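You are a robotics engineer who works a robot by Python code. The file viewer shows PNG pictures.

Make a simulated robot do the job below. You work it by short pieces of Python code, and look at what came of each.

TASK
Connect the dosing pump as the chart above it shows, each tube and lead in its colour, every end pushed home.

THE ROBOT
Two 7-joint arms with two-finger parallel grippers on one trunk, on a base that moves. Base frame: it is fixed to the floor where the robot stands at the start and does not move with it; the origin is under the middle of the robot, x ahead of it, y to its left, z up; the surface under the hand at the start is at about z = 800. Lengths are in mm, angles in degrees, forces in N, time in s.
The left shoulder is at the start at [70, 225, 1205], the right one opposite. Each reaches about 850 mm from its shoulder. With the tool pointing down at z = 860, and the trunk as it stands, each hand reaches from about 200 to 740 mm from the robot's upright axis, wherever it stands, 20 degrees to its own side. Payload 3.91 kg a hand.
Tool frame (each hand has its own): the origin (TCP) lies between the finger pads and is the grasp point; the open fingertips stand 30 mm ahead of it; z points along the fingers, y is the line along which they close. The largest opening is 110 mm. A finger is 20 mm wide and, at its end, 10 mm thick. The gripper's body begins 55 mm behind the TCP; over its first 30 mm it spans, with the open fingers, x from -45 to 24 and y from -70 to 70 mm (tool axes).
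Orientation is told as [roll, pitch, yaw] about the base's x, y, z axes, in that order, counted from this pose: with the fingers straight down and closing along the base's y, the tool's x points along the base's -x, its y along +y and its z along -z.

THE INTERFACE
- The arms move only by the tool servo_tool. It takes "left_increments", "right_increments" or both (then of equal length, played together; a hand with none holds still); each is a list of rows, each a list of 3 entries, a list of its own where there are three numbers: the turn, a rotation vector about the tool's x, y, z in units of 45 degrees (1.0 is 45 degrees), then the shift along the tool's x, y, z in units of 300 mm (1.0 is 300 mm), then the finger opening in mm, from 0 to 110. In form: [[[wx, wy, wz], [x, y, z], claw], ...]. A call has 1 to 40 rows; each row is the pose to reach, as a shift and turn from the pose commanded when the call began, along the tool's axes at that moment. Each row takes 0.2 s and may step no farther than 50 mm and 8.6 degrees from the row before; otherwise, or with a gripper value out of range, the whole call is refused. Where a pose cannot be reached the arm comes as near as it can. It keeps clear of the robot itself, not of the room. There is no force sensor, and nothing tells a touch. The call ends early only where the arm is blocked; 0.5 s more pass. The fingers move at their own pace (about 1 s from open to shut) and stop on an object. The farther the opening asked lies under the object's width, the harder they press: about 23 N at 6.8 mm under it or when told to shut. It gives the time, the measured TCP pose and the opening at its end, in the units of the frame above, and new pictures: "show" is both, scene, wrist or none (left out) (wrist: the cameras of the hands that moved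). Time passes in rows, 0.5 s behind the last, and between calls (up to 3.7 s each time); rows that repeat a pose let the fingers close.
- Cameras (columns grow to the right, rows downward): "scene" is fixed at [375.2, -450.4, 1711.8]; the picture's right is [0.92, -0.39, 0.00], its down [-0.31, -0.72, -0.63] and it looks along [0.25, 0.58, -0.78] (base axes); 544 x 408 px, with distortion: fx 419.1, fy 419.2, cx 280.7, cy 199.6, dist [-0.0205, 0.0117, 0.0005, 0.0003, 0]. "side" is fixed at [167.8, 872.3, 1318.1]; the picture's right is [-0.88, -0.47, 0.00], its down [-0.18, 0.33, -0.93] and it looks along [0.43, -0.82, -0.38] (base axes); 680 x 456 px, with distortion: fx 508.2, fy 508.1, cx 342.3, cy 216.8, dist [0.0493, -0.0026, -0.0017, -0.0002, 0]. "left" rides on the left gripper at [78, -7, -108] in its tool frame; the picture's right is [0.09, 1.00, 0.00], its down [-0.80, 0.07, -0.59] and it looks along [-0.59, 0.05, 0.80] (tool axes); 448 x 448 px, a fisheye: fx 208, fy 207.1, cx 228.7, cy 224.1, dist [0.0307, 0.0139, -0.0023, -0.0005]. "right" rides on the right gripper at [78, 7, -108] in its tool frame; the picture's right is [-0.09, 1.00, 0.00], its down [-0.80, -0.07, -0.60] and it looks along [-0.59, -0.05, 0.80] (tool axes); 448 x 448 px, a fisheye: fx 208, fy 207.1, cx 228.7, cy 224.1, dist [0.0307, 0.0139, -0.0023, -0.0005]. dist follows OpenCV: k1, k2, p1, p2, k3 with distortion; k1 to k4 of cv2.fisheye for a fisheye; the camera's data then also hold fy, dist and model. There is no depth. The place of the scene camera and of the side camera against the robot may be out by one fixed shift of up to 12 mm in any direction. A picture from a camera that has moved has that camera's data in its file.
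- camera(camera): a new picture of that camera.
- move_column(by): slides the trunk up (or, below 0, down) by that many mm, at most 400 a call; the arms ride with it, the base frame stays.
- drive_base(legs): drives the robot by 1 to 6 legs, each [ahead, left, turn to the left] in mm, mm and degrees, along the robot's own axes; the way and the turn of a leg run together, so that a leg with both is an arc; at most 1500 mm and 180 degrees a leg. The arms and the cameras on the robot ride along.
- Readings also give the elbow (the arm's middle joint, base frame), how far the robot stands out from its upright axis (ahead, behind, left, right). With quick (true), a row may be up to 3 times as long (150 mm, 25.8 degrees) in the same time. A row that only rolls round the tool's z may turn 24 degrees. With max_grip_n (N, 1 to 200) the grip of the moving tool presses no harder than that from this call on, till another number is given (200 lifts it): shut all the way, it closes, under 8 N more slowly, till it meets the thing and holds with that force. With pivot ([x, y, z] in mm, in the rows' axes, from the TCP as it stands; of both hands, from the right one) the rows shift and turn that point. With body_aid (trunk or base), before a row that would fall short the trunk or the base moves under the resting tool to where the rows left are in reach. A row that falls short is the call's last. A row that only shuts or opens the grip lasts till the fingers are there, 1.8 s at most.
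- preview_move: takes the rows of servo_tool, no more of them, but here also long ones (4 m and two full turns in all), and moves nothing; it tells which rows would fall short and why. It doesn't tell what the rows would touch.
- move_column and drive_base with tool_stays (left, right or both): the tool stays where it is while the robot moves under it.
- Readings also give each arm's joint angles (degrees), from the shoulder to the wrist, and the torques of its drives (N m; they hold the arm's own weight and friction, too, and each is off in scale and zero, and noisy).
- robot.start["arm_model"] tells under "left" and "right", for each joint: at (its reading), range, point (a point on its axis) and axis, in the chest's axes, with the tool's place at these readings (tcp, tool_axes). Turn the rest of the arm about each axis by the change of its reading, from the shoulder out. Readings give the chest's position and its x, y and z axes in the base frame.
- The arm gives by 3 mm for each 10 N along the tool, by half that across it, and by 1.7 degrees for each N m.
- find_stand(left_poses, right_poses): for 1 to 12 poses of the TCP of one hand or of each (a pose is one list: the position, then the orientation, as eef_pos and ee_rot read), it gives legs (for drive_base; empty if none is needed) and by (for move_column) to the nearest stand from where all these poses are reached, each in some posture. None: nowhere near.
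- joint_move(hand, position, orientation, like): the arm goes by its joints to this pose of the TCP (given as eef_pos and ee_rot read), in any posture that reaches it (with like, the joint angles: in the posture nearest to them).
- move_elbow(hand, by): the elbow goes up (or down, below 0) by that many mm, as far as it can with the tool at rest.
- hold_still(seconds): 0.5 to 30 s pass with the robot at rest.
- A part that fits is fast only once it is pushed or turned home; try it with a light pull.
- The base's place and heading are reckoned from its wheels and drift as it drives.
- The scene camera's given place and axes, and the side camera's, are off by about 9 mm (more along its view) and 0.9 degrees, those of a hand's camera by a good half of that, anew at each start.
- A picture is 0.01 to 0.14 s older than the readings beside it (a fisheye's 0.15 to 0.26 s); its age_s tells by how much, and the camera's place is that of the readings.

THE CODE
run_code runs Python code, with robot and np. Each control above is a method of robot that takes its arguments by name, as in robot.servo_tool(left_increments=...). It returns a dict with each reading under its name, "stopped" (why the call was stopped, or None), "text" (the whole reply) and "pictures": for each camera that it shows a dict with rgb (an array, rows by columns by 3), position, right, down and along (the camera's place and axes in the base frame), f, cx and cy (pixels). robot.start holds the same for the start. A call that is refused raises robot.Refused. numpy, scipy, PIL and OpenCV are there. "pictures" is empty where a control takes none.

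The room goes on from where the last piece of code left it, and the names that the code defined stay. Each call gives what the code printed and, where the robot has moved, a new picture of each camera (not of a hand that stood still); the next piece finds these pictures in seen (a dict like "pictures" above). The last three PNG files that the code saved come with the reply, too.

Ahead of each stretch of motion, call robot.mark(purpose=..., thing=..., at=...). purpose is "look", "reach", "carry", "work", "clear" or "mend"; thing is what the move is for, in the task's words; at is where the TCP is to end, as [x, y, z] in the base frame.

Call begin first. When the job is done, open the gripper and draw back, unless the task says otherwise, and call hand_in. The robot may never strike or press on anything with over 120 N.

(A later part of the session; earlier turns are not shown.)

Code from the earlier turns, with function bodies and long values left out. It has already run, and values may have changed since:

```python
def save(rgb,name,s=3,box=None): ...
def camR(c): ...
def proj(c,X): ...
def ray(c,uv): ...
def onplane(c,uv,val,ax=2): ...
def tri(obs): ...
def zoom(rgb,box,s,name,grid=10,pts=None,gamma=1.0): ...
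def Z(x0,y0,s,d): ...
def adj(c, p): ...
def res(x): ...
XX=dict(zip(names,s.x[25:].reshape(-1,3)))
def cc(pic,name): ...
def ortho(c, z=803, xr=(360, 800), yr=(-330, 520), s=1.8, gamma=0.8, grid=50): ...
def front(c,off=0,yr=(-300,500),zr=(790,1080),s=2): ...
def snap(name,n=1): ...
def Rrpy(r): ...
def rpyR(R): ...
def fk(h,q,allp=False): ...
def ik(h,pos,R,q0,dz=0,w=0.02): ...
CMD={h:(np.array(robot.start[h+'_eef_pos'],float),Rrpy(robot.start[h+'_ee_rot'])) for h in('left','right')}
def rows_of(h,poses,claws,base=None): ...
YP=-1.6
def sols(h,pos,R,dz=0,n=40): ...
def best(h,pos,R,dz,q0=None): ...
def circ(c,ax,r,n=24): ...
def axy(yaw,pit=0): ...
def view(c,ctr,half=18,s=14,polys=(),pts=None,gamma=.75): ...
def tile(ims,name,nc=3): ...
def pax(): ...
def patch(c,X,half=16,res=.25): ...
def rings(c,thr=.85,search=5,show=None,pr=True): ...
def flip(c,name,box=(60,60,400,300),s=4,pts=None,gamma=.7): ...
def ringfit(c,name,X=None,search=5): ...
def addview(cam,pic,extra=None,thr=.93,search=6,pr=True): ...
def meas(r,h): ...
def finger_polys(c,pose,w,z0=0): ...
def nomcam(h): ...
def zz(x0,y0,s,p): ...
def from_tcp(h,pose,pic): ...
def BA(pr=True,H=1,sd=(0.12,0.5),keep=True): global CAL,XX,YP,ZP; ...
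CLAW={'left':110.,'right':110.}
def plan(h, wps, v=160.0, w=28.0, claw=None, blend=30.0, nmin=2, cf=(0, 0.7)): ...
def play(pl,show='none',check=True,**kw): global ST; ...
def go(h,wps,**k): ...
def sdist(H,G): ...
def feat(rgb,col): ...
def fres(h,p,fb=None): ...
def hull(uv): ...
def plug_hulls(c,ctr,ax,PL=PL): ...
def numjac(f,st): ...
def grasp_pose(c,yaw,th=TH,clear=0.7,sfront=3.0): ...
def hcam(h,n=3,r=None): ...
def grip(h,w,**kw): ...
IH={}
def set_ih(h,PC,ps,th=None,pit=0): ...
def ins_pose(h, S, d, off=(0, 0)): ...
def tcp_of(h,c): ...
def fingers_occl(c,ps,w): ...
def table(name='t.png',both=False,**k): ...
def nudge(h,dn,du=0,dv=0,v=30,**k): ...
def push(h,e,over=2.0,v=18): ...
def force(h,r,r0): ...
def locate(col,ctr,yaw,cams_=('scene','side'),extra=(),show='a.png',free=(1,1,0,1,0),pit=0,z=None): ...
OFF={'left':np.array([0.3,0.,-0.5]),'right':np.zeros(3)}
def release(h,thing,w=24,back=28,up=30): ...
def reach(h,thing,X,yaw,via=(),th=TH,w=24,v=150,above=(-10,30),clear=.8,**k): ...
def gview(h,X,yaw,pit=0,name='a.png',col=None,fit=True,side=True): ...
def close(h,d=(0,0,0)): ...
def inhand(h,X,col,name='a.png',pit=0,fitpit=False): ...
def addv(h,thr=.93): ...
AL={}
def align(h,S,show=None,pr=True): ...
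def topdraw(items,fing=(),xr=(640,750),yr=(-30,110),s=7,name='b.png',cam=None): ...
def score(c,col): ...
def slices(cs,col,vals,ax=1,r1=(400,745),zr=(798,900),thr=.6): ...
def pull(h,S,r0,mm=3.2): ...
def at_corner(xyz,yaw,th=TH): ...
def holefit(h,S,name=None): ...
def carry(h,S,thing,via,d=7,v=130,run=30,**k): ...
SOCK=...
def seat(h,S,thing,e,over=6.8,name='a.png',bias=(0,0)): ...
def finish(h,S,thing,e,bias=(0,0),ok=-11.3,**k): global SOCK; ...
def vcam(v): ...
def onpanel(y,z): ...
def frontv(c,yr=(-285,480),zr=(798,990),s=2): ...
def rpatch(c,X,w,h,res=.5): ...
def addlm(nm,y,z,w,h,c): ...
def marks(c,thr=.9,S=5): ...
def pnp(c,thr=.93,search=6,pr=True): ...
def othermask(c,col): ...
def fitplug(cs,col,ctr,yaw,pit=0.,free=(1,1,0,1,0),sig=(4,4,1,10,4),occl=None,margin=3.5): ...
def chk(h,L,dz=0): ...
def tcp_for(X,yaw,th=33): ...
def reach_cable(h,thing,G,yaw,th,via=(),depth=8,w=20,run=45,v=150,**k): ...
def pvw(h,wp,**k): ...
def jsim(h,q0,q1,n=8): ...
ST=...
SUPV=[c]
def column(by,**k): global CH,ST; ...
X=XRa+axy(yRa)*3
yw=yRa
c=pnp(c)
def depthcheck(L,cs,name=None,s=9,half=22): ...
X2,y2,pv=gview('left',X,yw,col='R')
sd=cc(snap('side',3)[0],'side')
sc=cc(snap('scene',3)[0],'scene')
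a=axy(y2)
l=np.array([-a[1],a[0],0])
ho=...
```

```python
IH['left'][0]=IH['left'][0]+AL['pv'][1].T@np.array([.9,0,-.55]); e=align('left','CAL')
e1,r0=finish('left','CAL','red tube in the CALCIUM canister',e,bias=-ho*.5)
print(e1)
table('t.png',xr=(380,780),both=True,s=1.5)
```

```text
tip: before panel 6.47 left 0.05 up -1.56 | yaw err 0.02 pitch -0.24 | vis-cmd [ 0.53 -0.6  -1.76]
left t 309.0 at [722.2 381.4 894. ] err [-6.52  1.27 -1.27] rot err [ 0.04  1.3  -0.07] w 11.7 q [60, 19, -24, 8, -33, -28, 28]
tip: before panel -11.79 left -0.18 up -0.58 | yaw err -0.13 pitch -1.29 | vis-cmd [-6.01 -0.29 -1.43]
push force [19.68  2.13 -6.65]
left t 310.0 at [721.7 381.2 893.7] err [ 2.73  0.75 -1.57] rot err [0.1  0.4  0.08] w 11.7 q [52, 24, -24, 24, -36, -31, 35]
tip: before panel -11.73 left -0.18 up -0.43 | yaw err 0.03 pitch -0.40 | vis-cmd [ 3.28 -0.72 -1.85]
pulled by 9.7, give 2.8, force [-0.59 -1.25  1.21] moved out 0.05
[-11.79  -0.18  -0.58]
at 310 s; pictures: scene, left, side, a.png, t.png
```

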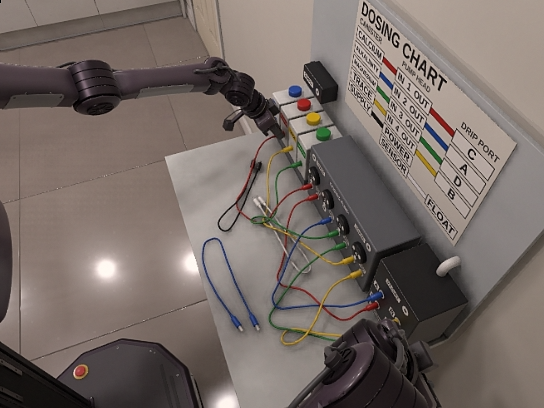

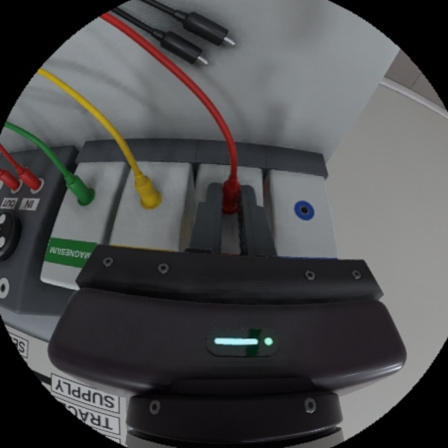

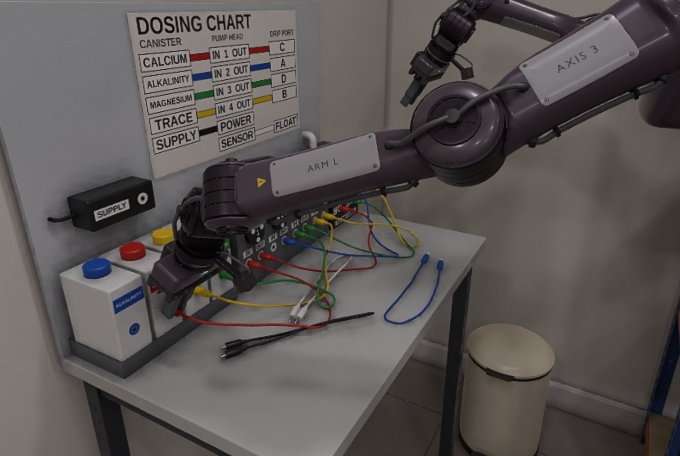

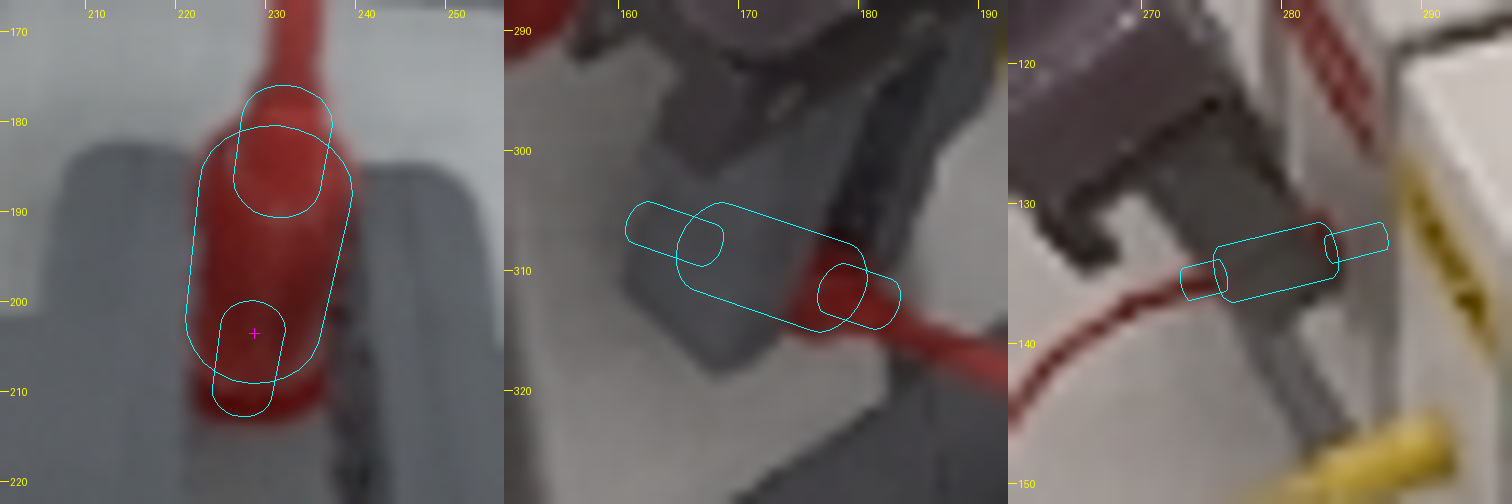

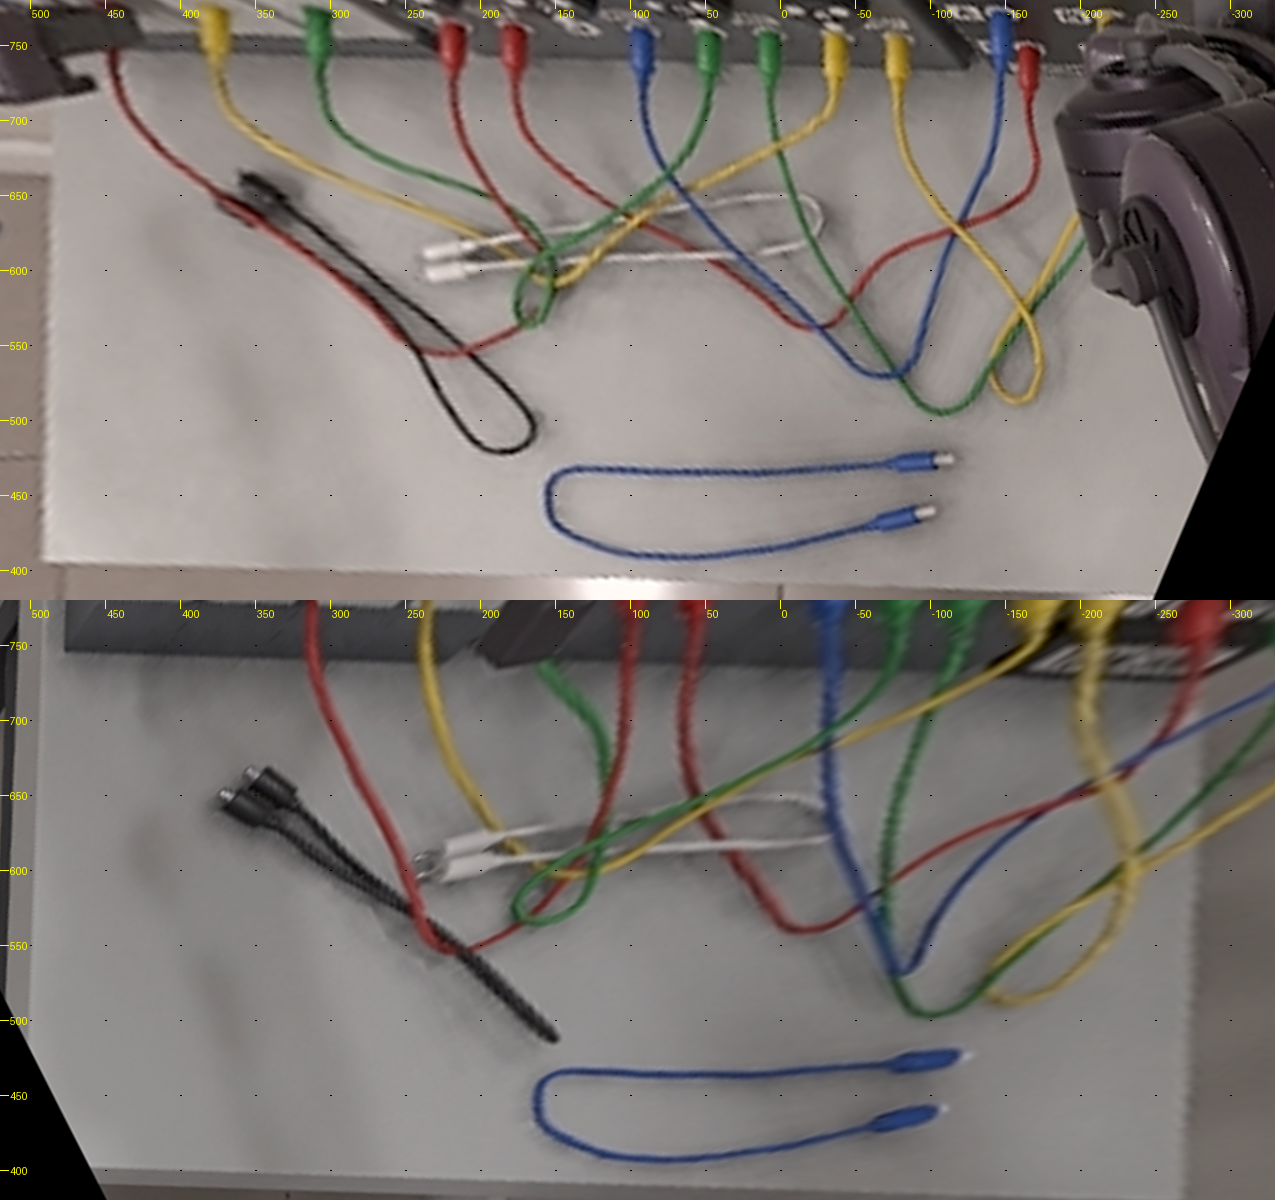

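```python
sc=cc(snap('scene',6)[0],'scene'); sd=cc(snap('side',6)[0],'side')
slices([sc,sd],'K',[160,165,170,175,180,190,200,210,220,240,260,280,300,320],ax=1,r1=(460,680),zr=(798,850),thr=.7)
slices([sc,sd],'R',[160,180,200,220,240,260,280,300,320,340,360],ax=1,r1=(500,720),zr=(798,880),thr=.7)
tile([zoom(sc['rgb'],(205,150,285,240),10,None,gamma=.8),zoom(sd['rgb'],(280,285,385,345),9,None,gamma=.8)],'a.png',2)
```

```text
K {160: [(493, 805), (566, 821), (632, 834)], 165: [(494, 805), (568, 798), (565, 802), (562, 805), (561, 806), (559, 821), (639, 838)], 170: [(506, 801), (568, 799), (479, 815), (644, 838), (606, 837), (614, 840), (639, 846), (652, 846)], 175: [(512, 801), (566, 801), (560, 809), (556, 813), (478, 819), (656, 839), (603, 840), (641, 841), (616, 843), (641, 849)], 180: [(518, 801), (560, 801), (553, 817), (478, 821), (665, 838), (600, 844), (643, 844), (610, 846)], 190: [(528, 801), (555, 802), (610, 807), (553, 808), (484, 823), (548, 842), (552, 846), (646, 849)], 200: [(537, 801), (550, 802), (608, 811), (548, 811), (549, 821), (496, 822)], 210: [(546, 802), (509, 820), (603, 818), (556, 826)], 220: [(554, 800), (546, 801), (545, 802), (543, 809), (523, 817), (540, 831)], 240: [(572, 799), (550, 812), (578, 819), (584, 839), (575, 847)], 260: [(586, 799), (584, 802), (571, 809), (584, 825)], 280: [(602, 800), (588, 806), (610, 818), (594, 823)], 300: [(619, 802), (601, 803), (604, 809), (628, 825), (611, 830)], 320: [(616, 803), (635, 805), (619, 812), (648, 831), (629, 836), (620, 839)]}
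R {160: [(632, 836), (657, 866), (711, 875)], 180: [(560, 802), (705, 856)], 200: [(549, 806), (558, 844)], 220: [(548, 798), (543, 807), (539, 829), (551, 855), (567, 869)], 240: [(549, 810)], 260: [(572, 815)], 280: [(593, 824)], 300: [(610, 831)], 320: [(625, 838)], 340: [(642, 846)], 360: [(660, 853)]}
at 310 s; pictures: a.png
```

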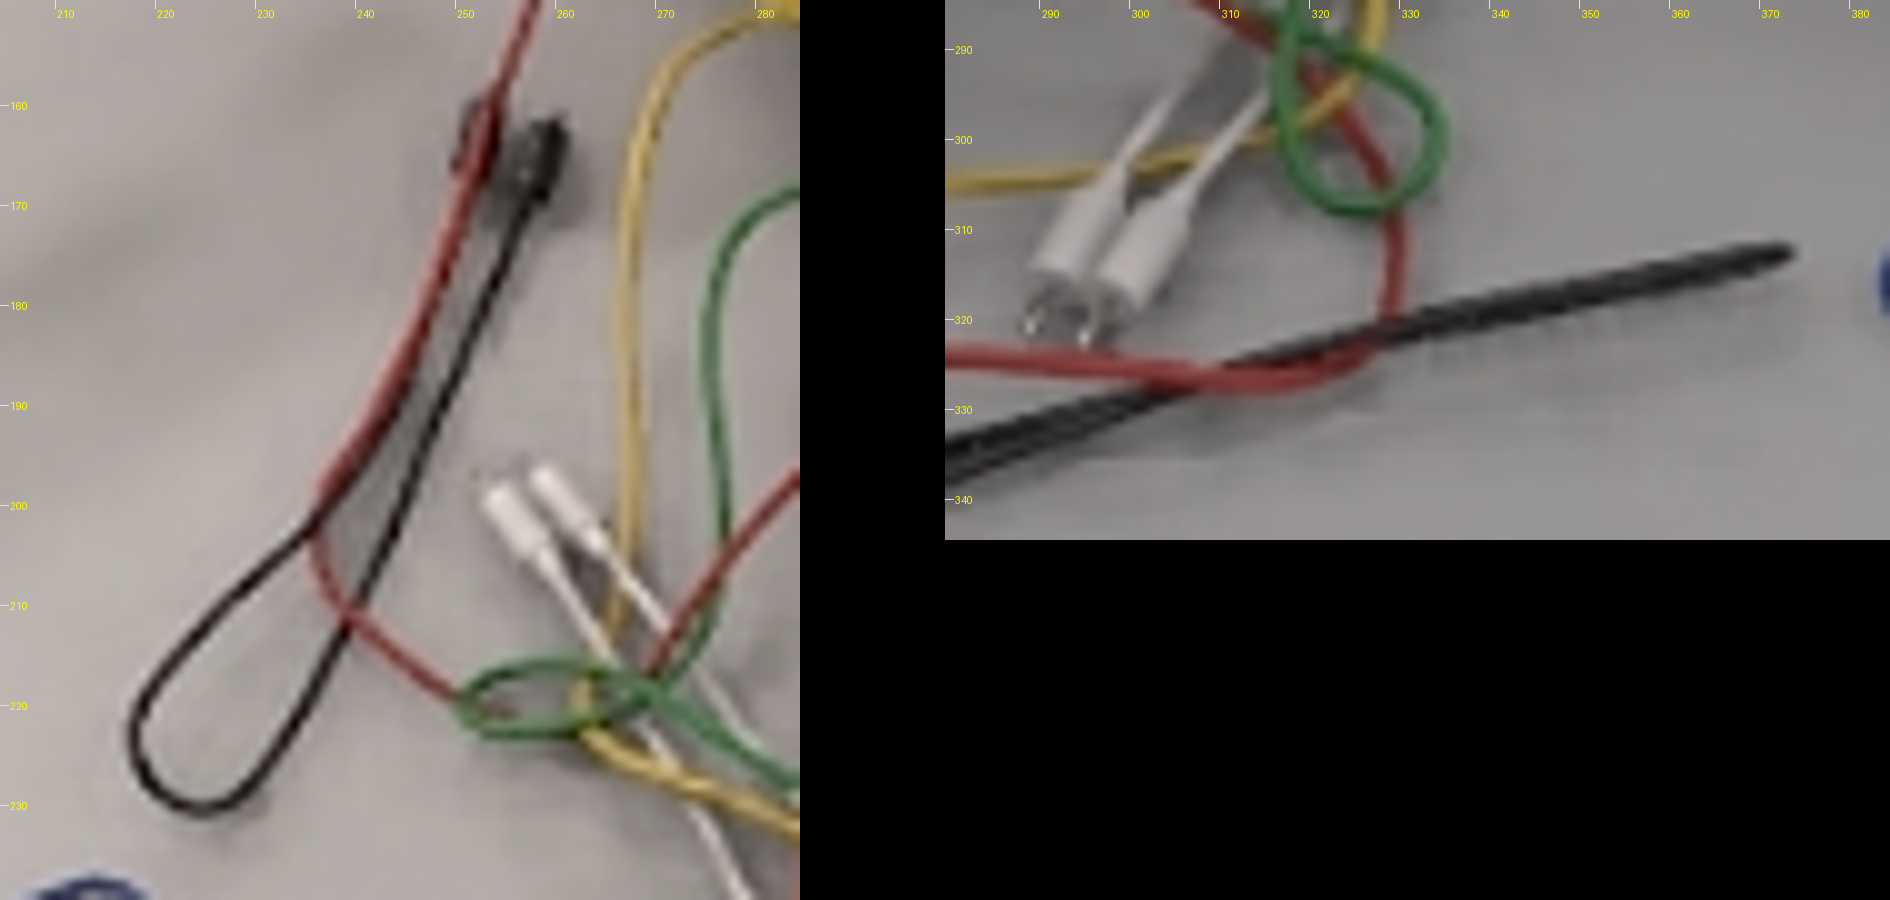

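```python
def pvl(h,wp):
    po=[(np.array(p,float),R if isinstance(R,np.ndarray) else Rrpy(R)) for p,R in wp]
    return robot.preview_move(**{h+'_increments':rows_of(h,po,[CLAW[h]]*len(po))})['text'][:330]
p0=CMD['left'][0]
for thh,yy in((35,-40),(45,-35),(55,-30)):
    wp=[(p0+[-30,0,35],[0,-30,-2]),((560,260,920),[0,-18,-35]),((475,175,875),[0,-10,-50]),((478,172,837),[0,-10,-50]),((500,215,960),[0,-thh*.6,-45]),((530,290,1060),[0,-thh,yy]),((560,430,1110),[0,-thh,yy]),((530,380,1040),[0,-thh,yy]),((470,280,930),[0,-25,-35]),((438,232,836),[0,-10,-32])]
    print(thh,pvl('left',wp))
```

```text
35 every row is in reach
45 every row is in reach
55 every row is in reach
at 310 s; pictures: scene, side
```

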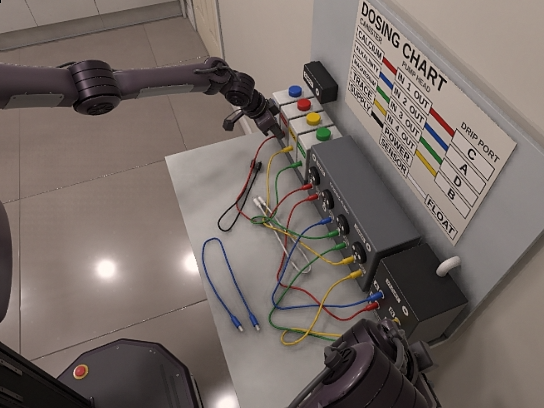

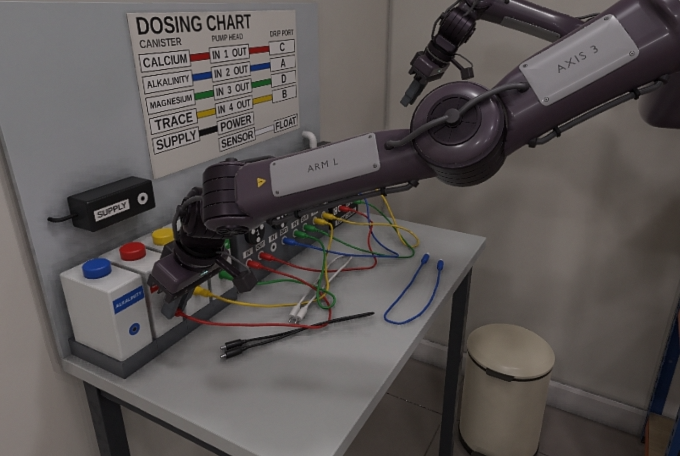

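```python
p1=release('left','red tube in the CALCIUM canister',back=28,up=35)
OFF['left']=np.array([.3,0,-.6]); G=np.array([480.5,168.5,814.5])
r=reach_cable('left','black lead, by its bend',G,-48,10,via=[(p1,None),(np.array([570,265,925.]),Rrpy([0,-20,-30]))],depth=7.5,w=20,run=40,v=170)
c,ps,pic=hcam('left'); pv=tcp_of('left',c)
sc=cc(snap('scene',2)[0],'scene'); sd=cc(snap('side',2)[0],'side')
tile([flip(c,None,(150,120,310,280),4),view(sd,G,half=26,s=12,polys=finger_polys(sd,pv,20)),view(sc,G,half=26,s=12,polys=finger_polys(sc,pv,20))],'a.png',3)
```

```text
left t 311.9 at [719.5 381.1 895.6] err [0.53 0.65 0.33] rot err [0.1  0.4  0.08] w 23.6 q [52, 24, -24, 25, -36, -31, 36]
left t 316.6 at [477.5 171.6 837. ] err [-0.09  0.2  -0.26] rot err [ 0.21  0.06 -0.18] w 20.6 q [25, 31, -39, 80, -68, -45, 51]
at 317 s; pictures: scene, left, side, a.png
```

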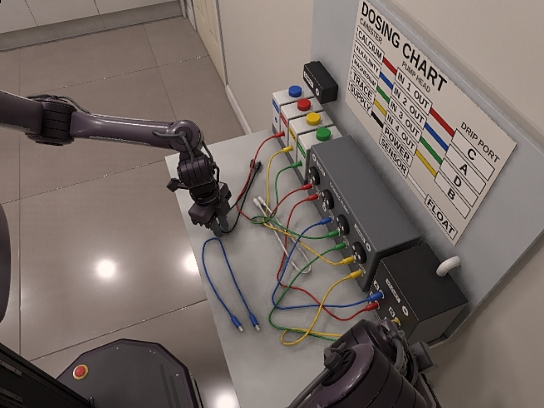

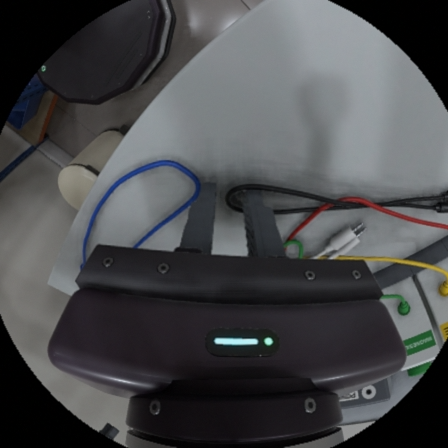

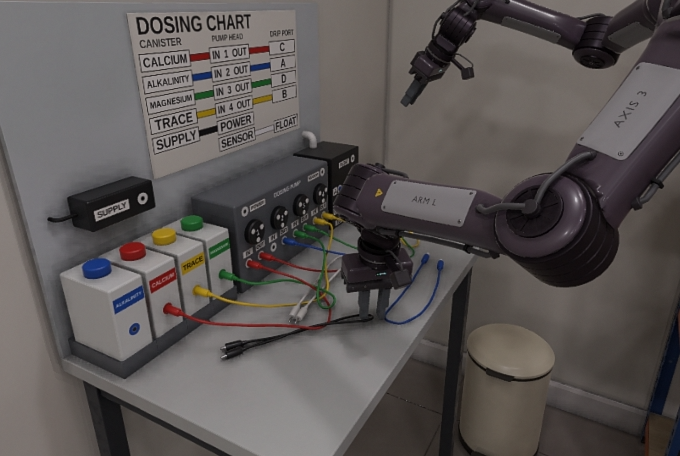

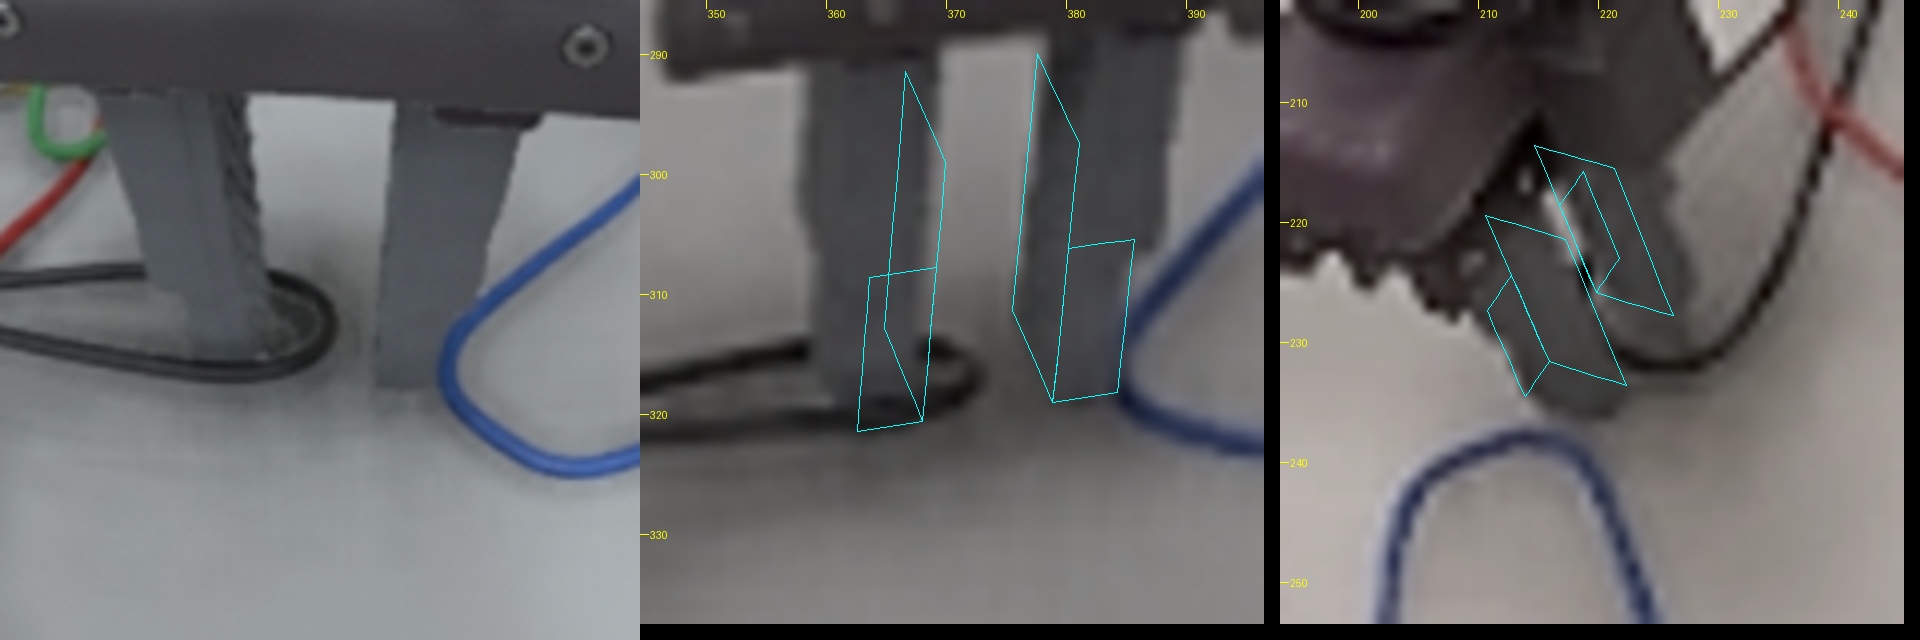

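```python
c,ps,pic=hcam('left',5); sc=cc(snap('scene',5)[0],'scene'); sd=cc(snap('side',5)[0],'side')
for nm,uvc,uvs in(('apex',(228.3,200),(372,317)),):
    print(nm,tri([(c,np.array(uvc)),(sd,np.array(uvs))]))
slices([c,sd],'K',[163,165,167,169,172,175,180,190],ax=1,r1=(460,540),zr=(798,830),thr=.7)
slices([sc,sd],'B',[135,140,145,150,155],ax=1,r1=(420,480),zr=(798,830),thr=.7)
print([np.round(pv[0]+pv[1]@[x,y,30],1) for x in(-10,10) for y in(-10,10)])
flip(c,'a.png',(190,160,280,230),12)
```

```text
apex (array([485.39, 160.65, 801.04]), [np.float64(2.3473827774979346), np.float64(1.0753624328389157)])
K {163: [], 165: [], 167: [], 169: [], 172: [], 175: [], 180: [(526, 798)], 190: [(532, 800), (526, 804), (525, 805), (523, 806)]}
B {135: [(421, 800), (467, 801), (465, 808), (449, 829)], 140: [(423, 800), (466, 803), (463, 811), (462, 813), (461, 814), (460, 816), (459, 817), (453, 823)], 145: [(426, 800), (461, 810)], 150: [(429, 799), (463, 799), (463, 805)], 155: [(437, 799), (456, 799)]}
[array([480.1, 153.8, 809.1]), array([495. , 167.1, 809.2]), array([466.9, 168.5, 805.7]), array([481.8, 181.8, 805.8])]
at 317 s; pictures: a.png
```

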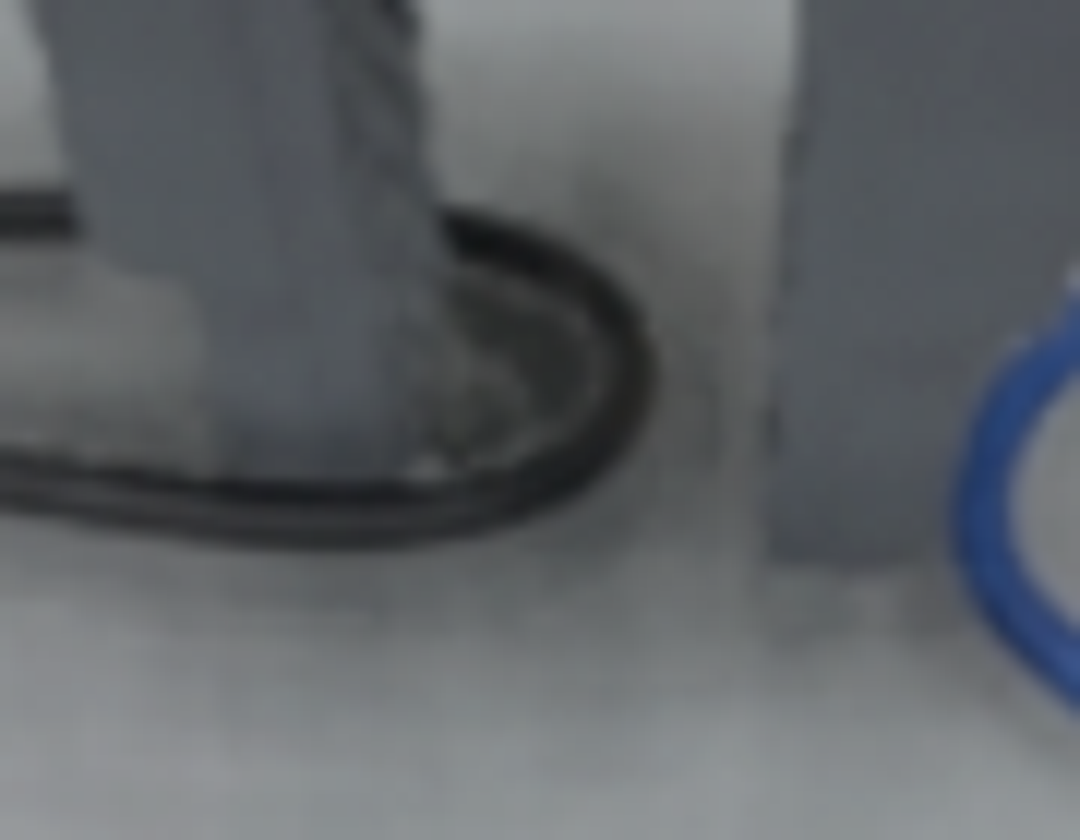

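```python
p,R=CMD['left']; a=axy(-48); l=np.array([-a[1],a[0],0])
r=go('left',[(p+a*3.5+l*2+[0,0,-.5],None),(p+a*3.5+l*2+[0,0,-4.3],None)],v=20,blend=1.5)
c,ps,pic=hcam('left'); pv=tcp_of('left',c)
sc=cc(snap('scene',2)[0],'scene'); sd=cc(snap('side',2)[0],'side')
tile([flip(c,None,(180,150,280,250),6),view(sd,G,half=26,s=12,polys=finger_polys(sd,pv,20)),view(sc,G,half=26,s=12,polys=finger_polys(sc,pv,20))],'a.png',3)
```

```text
left t 317.7 at [480.9 169.7 834. ] err [-0.51 -0.44  1.04] rot err [ 0.21  0.06 -0.28] w 20.6 q [25, 30, -39, 78, -67, -45, 50]
at 318 s; pictures: scene, left, side, a.png
```

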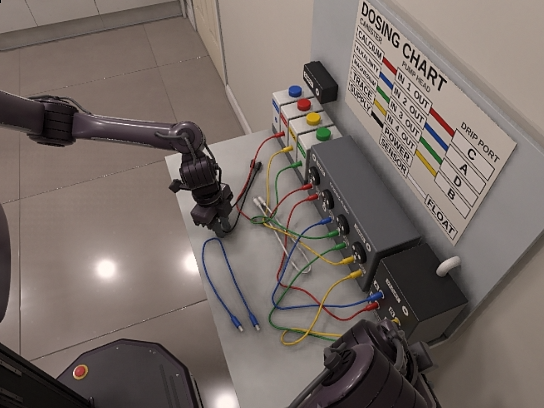

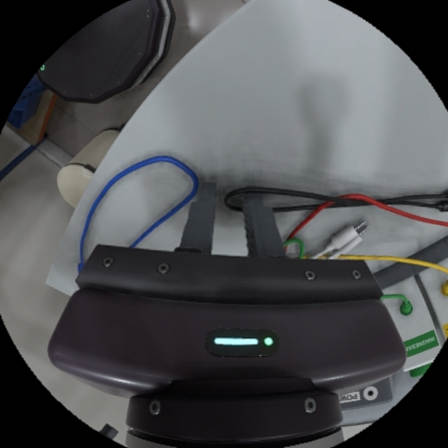

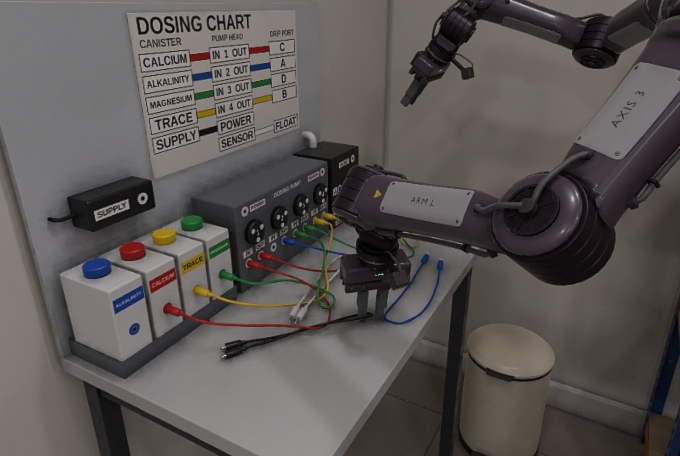

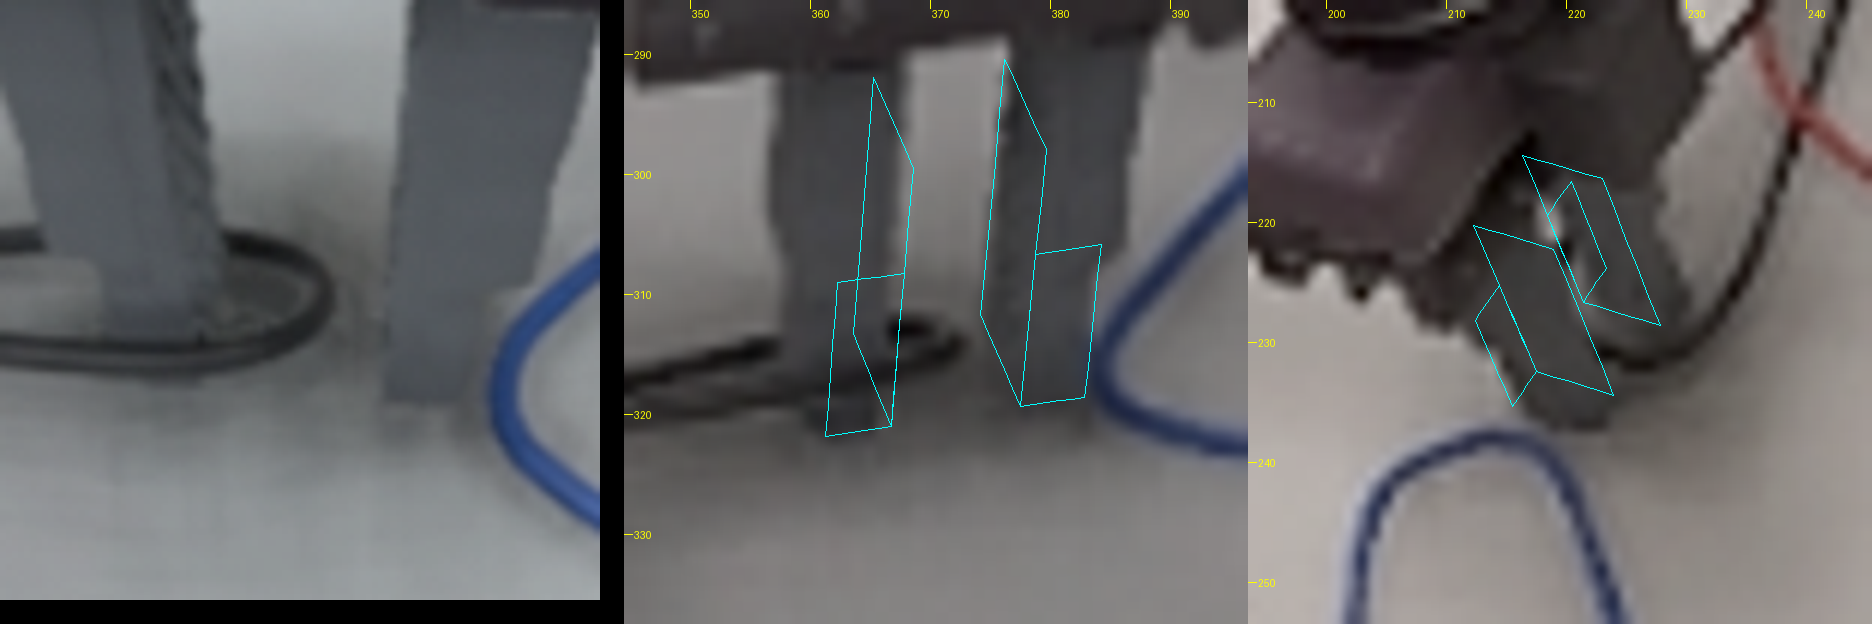

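```python
r=close('left',np.array([0,0,-1.3]))
if 1.2<ST['left_width']<5.5:
    robot.mark(purpose='carry',thing='lift the black lead off the red tube and lay it in the free corner',at=[438,232,836])
    p=CMD['left'][0]
    r=go('left',[(p+[6,10,70],Rrpy([0,-14,-47])),(np.array([508,228,975.]),Rrpy([0,-22,-44])),(np.array([535,290,1065.]),Rrpy([0,-33,-40])),(np.array([550,350,1115.]),Rrpy([0,-35,-40]))],v=120,blend=40)
sc=cc(snap('scene',1)[0],'scene'); sd=cc(snap('side',1)[0],'side')
tile([zoom(sc['rgb'],(170,80,330,260),5,None,gamma=.8),zoom(sd['rgb'],(200,150,400,400),4,None,gamma=.8)],'a.png',2)
```

```text
left t 318.6 at [481.3 170.2 831.5] err [-0.11  0.06 -0.16] rot err [ 0.29  0.13 -0.18] w 3.5 q [25, 30, -39, 78, -67, -45, 50]
left t 323.6 at [ 547.9  350.1 1116.5] err [-2.1  0.1  1.5] rot err [ 0.26  0.31 -0.2 ] w 3.5 q [36, 67, -23, 95, -75, -3, 63]
at 324 s; pictures: scene, left, side, a.png
```

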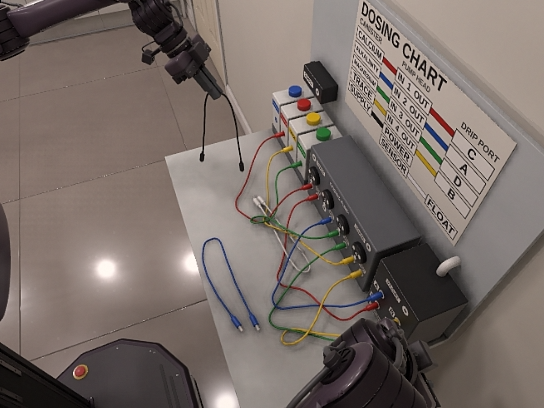

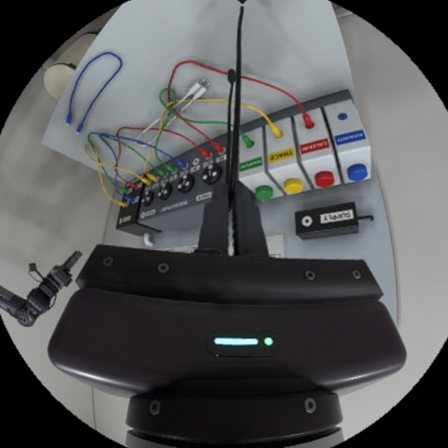

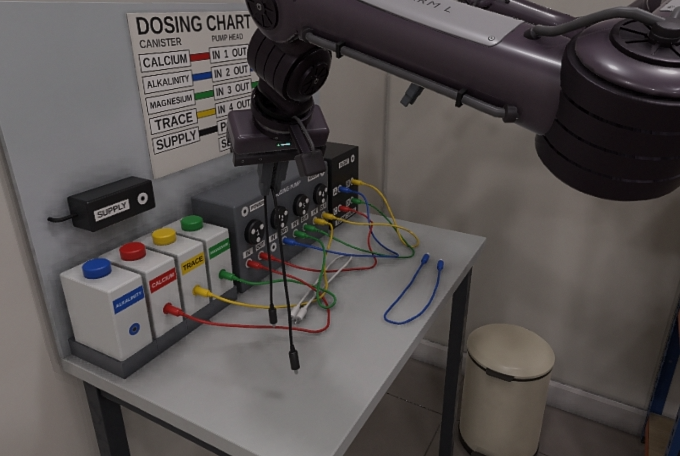

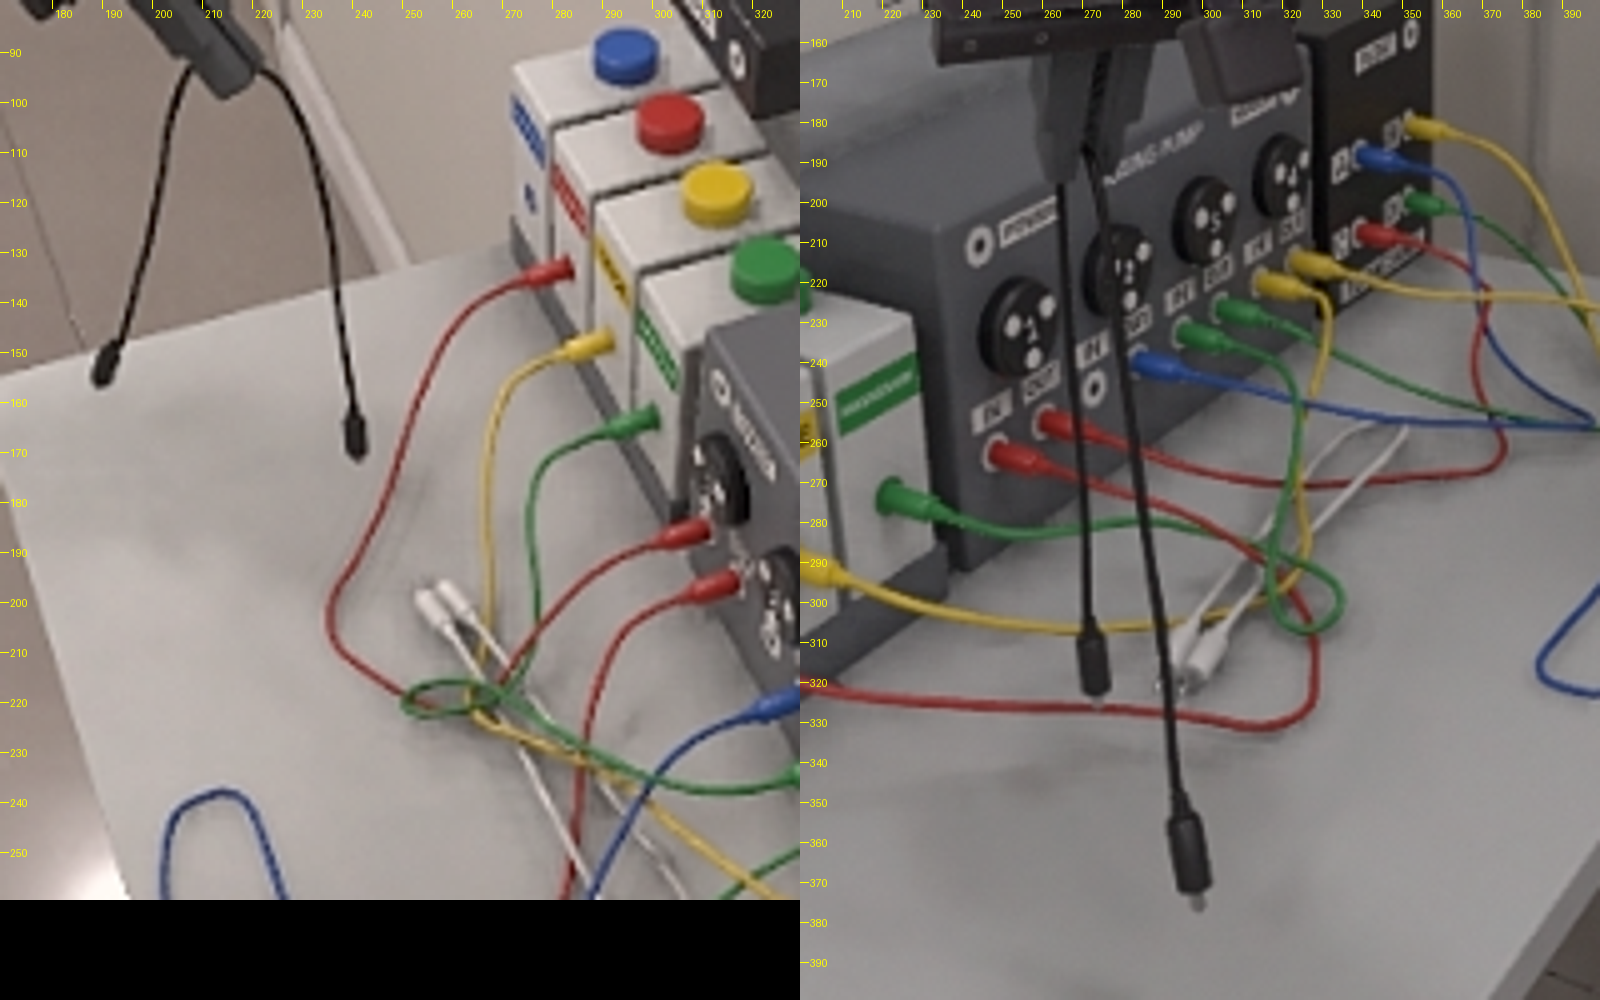

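```python
sc=cc(snap('scene',1)[0],'scene'); sd=cc(snap('side',1)[0],'side')
tile([zoom(sc['rgb'],(170,80,330,260),5,None,gamma=.8),zoom(sd['rgb'],(200,200,400,400),4,None,gamma=.8)],'a.png',2)
SOCK0=list(SOCK); SOCK=[n for n in SOCK if n!='SUP']
c,ps,pic=hcam('left',6); c=pnp(c); SUPV=[pnp(SUPV[0],pr=False),c]
sc6=cc(snap('scene',6)[0],'scene'); sd6=cc(snap('side',6)[0],'side')
obs=[]
for c_ in SUPV+[sc6,sd6]:
    s,d,p,im=ringfit(c_,'SUP'); print(s,d,p); obs.append((c_,p))
print(XX['SUP'],tri(obs),tri(obs[:2]),tri([obs[0],obs[1],obs[3]]))
```

```text
pnp ['ALK', 'lIN1', 'lALK', 'lCAL', 'lTRA', 'lMAG'] res px [[-0.0, -0.03], [0.08, -0.12], [-0.01, 0.02], [0.07, -0.01], [-1.03, 0.18], [0.12, 0.03]]
0.9889233708381653 [-2.19 -0.75] [314.76 146.04]
0.9853429794311523 [-0.75 -0.29] [306.61 220.56]
0.8339840173721313 [-1.61  0.14] [316.89  91.56]
0.988754153251648 [-0.43 -0.69] [142.26 197.95]
[ 819.47  332.06 1030.05] (array([ 820.2 ,  330.93, 1029.25]), [np.float64(0.3725089404889724), np.float64(0.1459194465869409), np.float64(0.20158922263016144), np.float64(0.15144338009487582)]) (array([ 821.62,  330.78, 1028.89]), [np.float64(0.041612587335739304), np.float64(0.04120719887198433)]) (array([ 820.94,  330.66, 1028.97]), [np.float64(0.07308864265503148), np.float64(0.18079895483991876), np.float64(0.1921189482497035)])
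at 326 s; pictures: a.png
```

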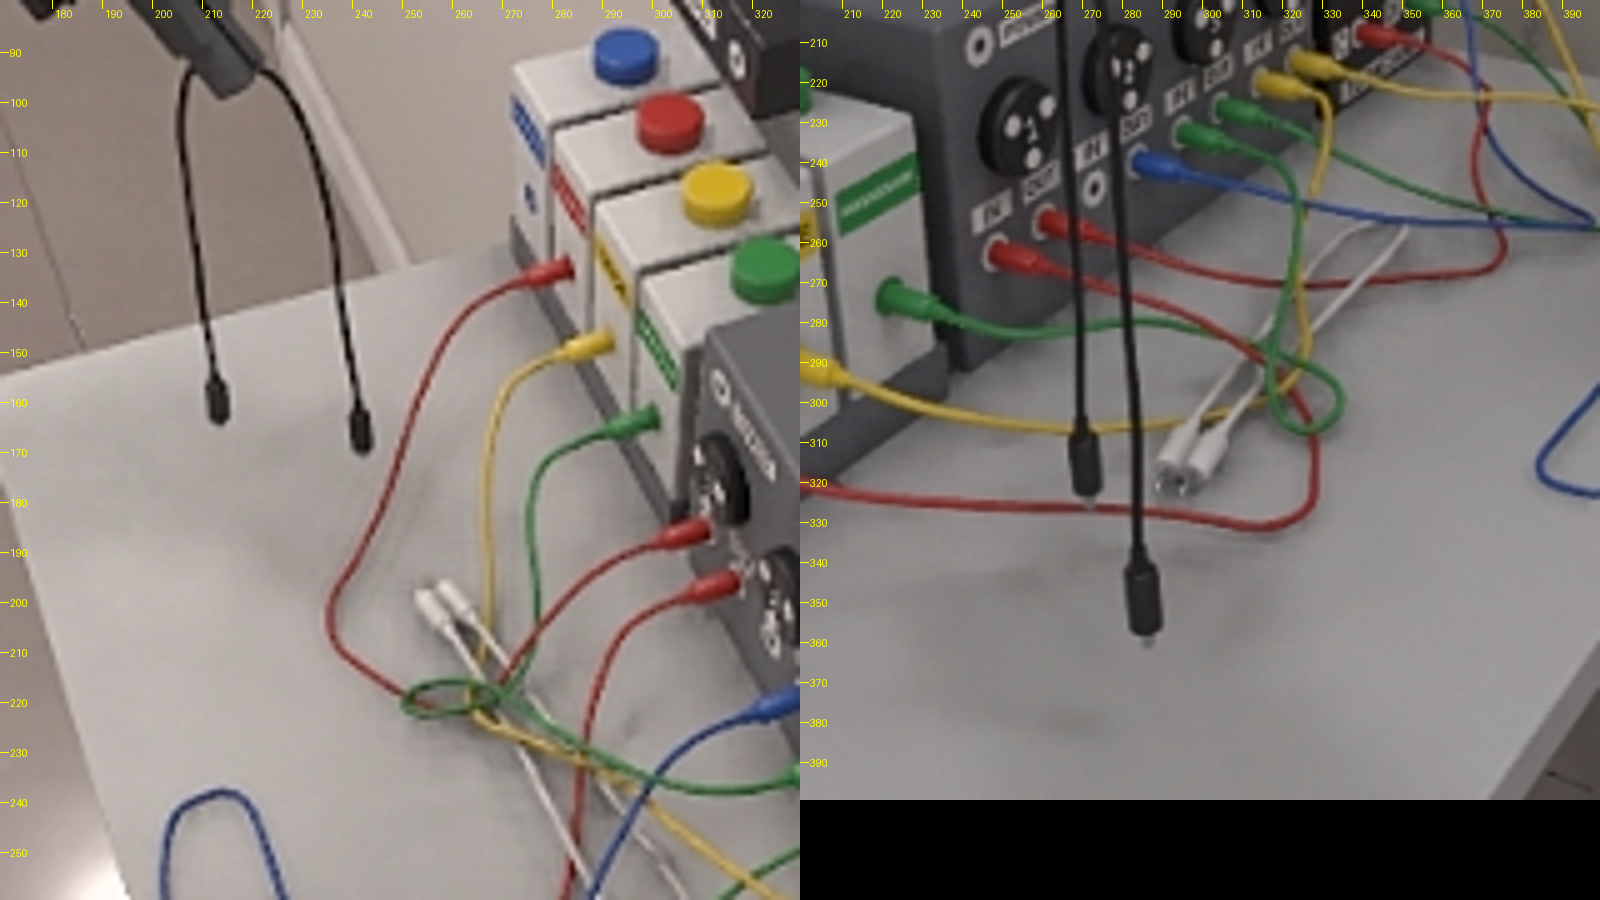

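```python
XX['SUP']=np.array([820.8,330.8,1029.0]); SOCK=SOCK0
A1=tri([(sc,np.array([213,160.])),(sd,np.array([285,349.]))])[0]; A2=tri([(sc,np.array([242,166.])),(sd,np.array([271,315.]))])[0]
print(A1,A2,A1-CMD['left'][0],A2-CMD['left'][0])
wp=[((625,445,1108),[0,-22,-48]),((600,420,1060),[0,-22,-48]),((520,335,975),[0,-18,-49]),((455,268,890),[0,-14,-49]),((428,240,834),[0,-10,-49])]
print(pvl('left',wp))
```

```text
[528.52 368.97 855.68] [593.96 311.17 860.3 ] [ -21.48   18.97 -259.32] [  43.96  -38.83 -254.7 ]
every row is in reach
at 326 s; pictures: scene, side
```

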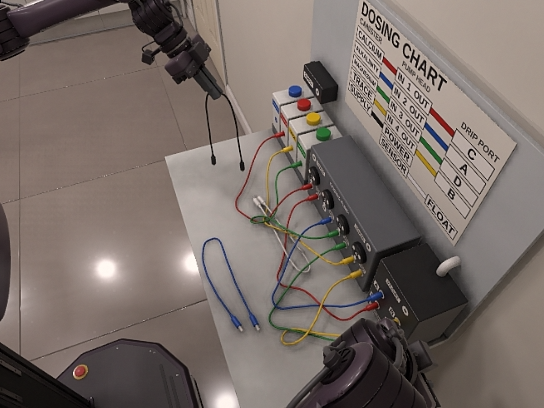

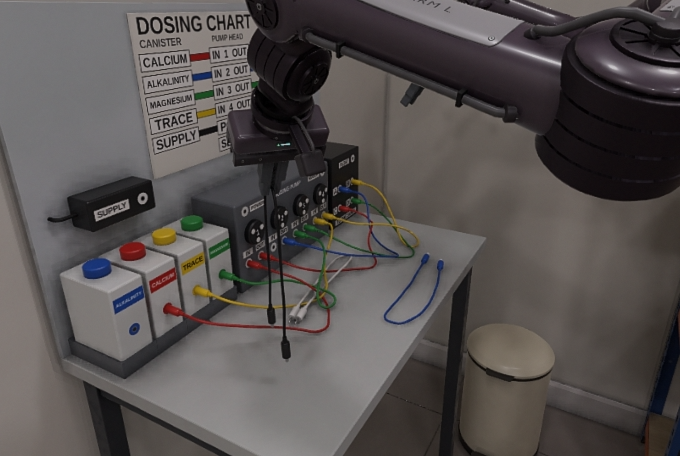

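```python
r=go('left',[(np.array([612,441,1098.]),Rrpy([0,-32,-44]))],v=90)
wp=[(np.array([592,420,1056.]),Rrpy([0,-28,-44])),(np.array([520,340,975.]),Rrpy([0,-20,-44])),(np.array([455,268,890.]),Rrpy([0,-14,-43])),(np.array([430,238,833.]),Rrpy([0,-8,-42]))]
r=go('left',wp,v=115,blend=45)
table('t.png',xr=(380,780),both=True,s=1.5)
```

```text
left t 328.6 at [ 611.5  441.4 1099. ] err [-0.5  0.4  1. ] rot err [ 0.05 -0.19  0.21] w 3.5 q [71, 61, -61, 59, -74, 10, 42]
left t 334.5 at [428.2 238.  832.9] err [-1.8  0.  -0.1] rot err [ 0.07 -0.07 -0.29] w 3.5 q [42, 53, -76, 92, -56, -26, 73]
at 335 s; pictures: scene, left, side, t.png
```

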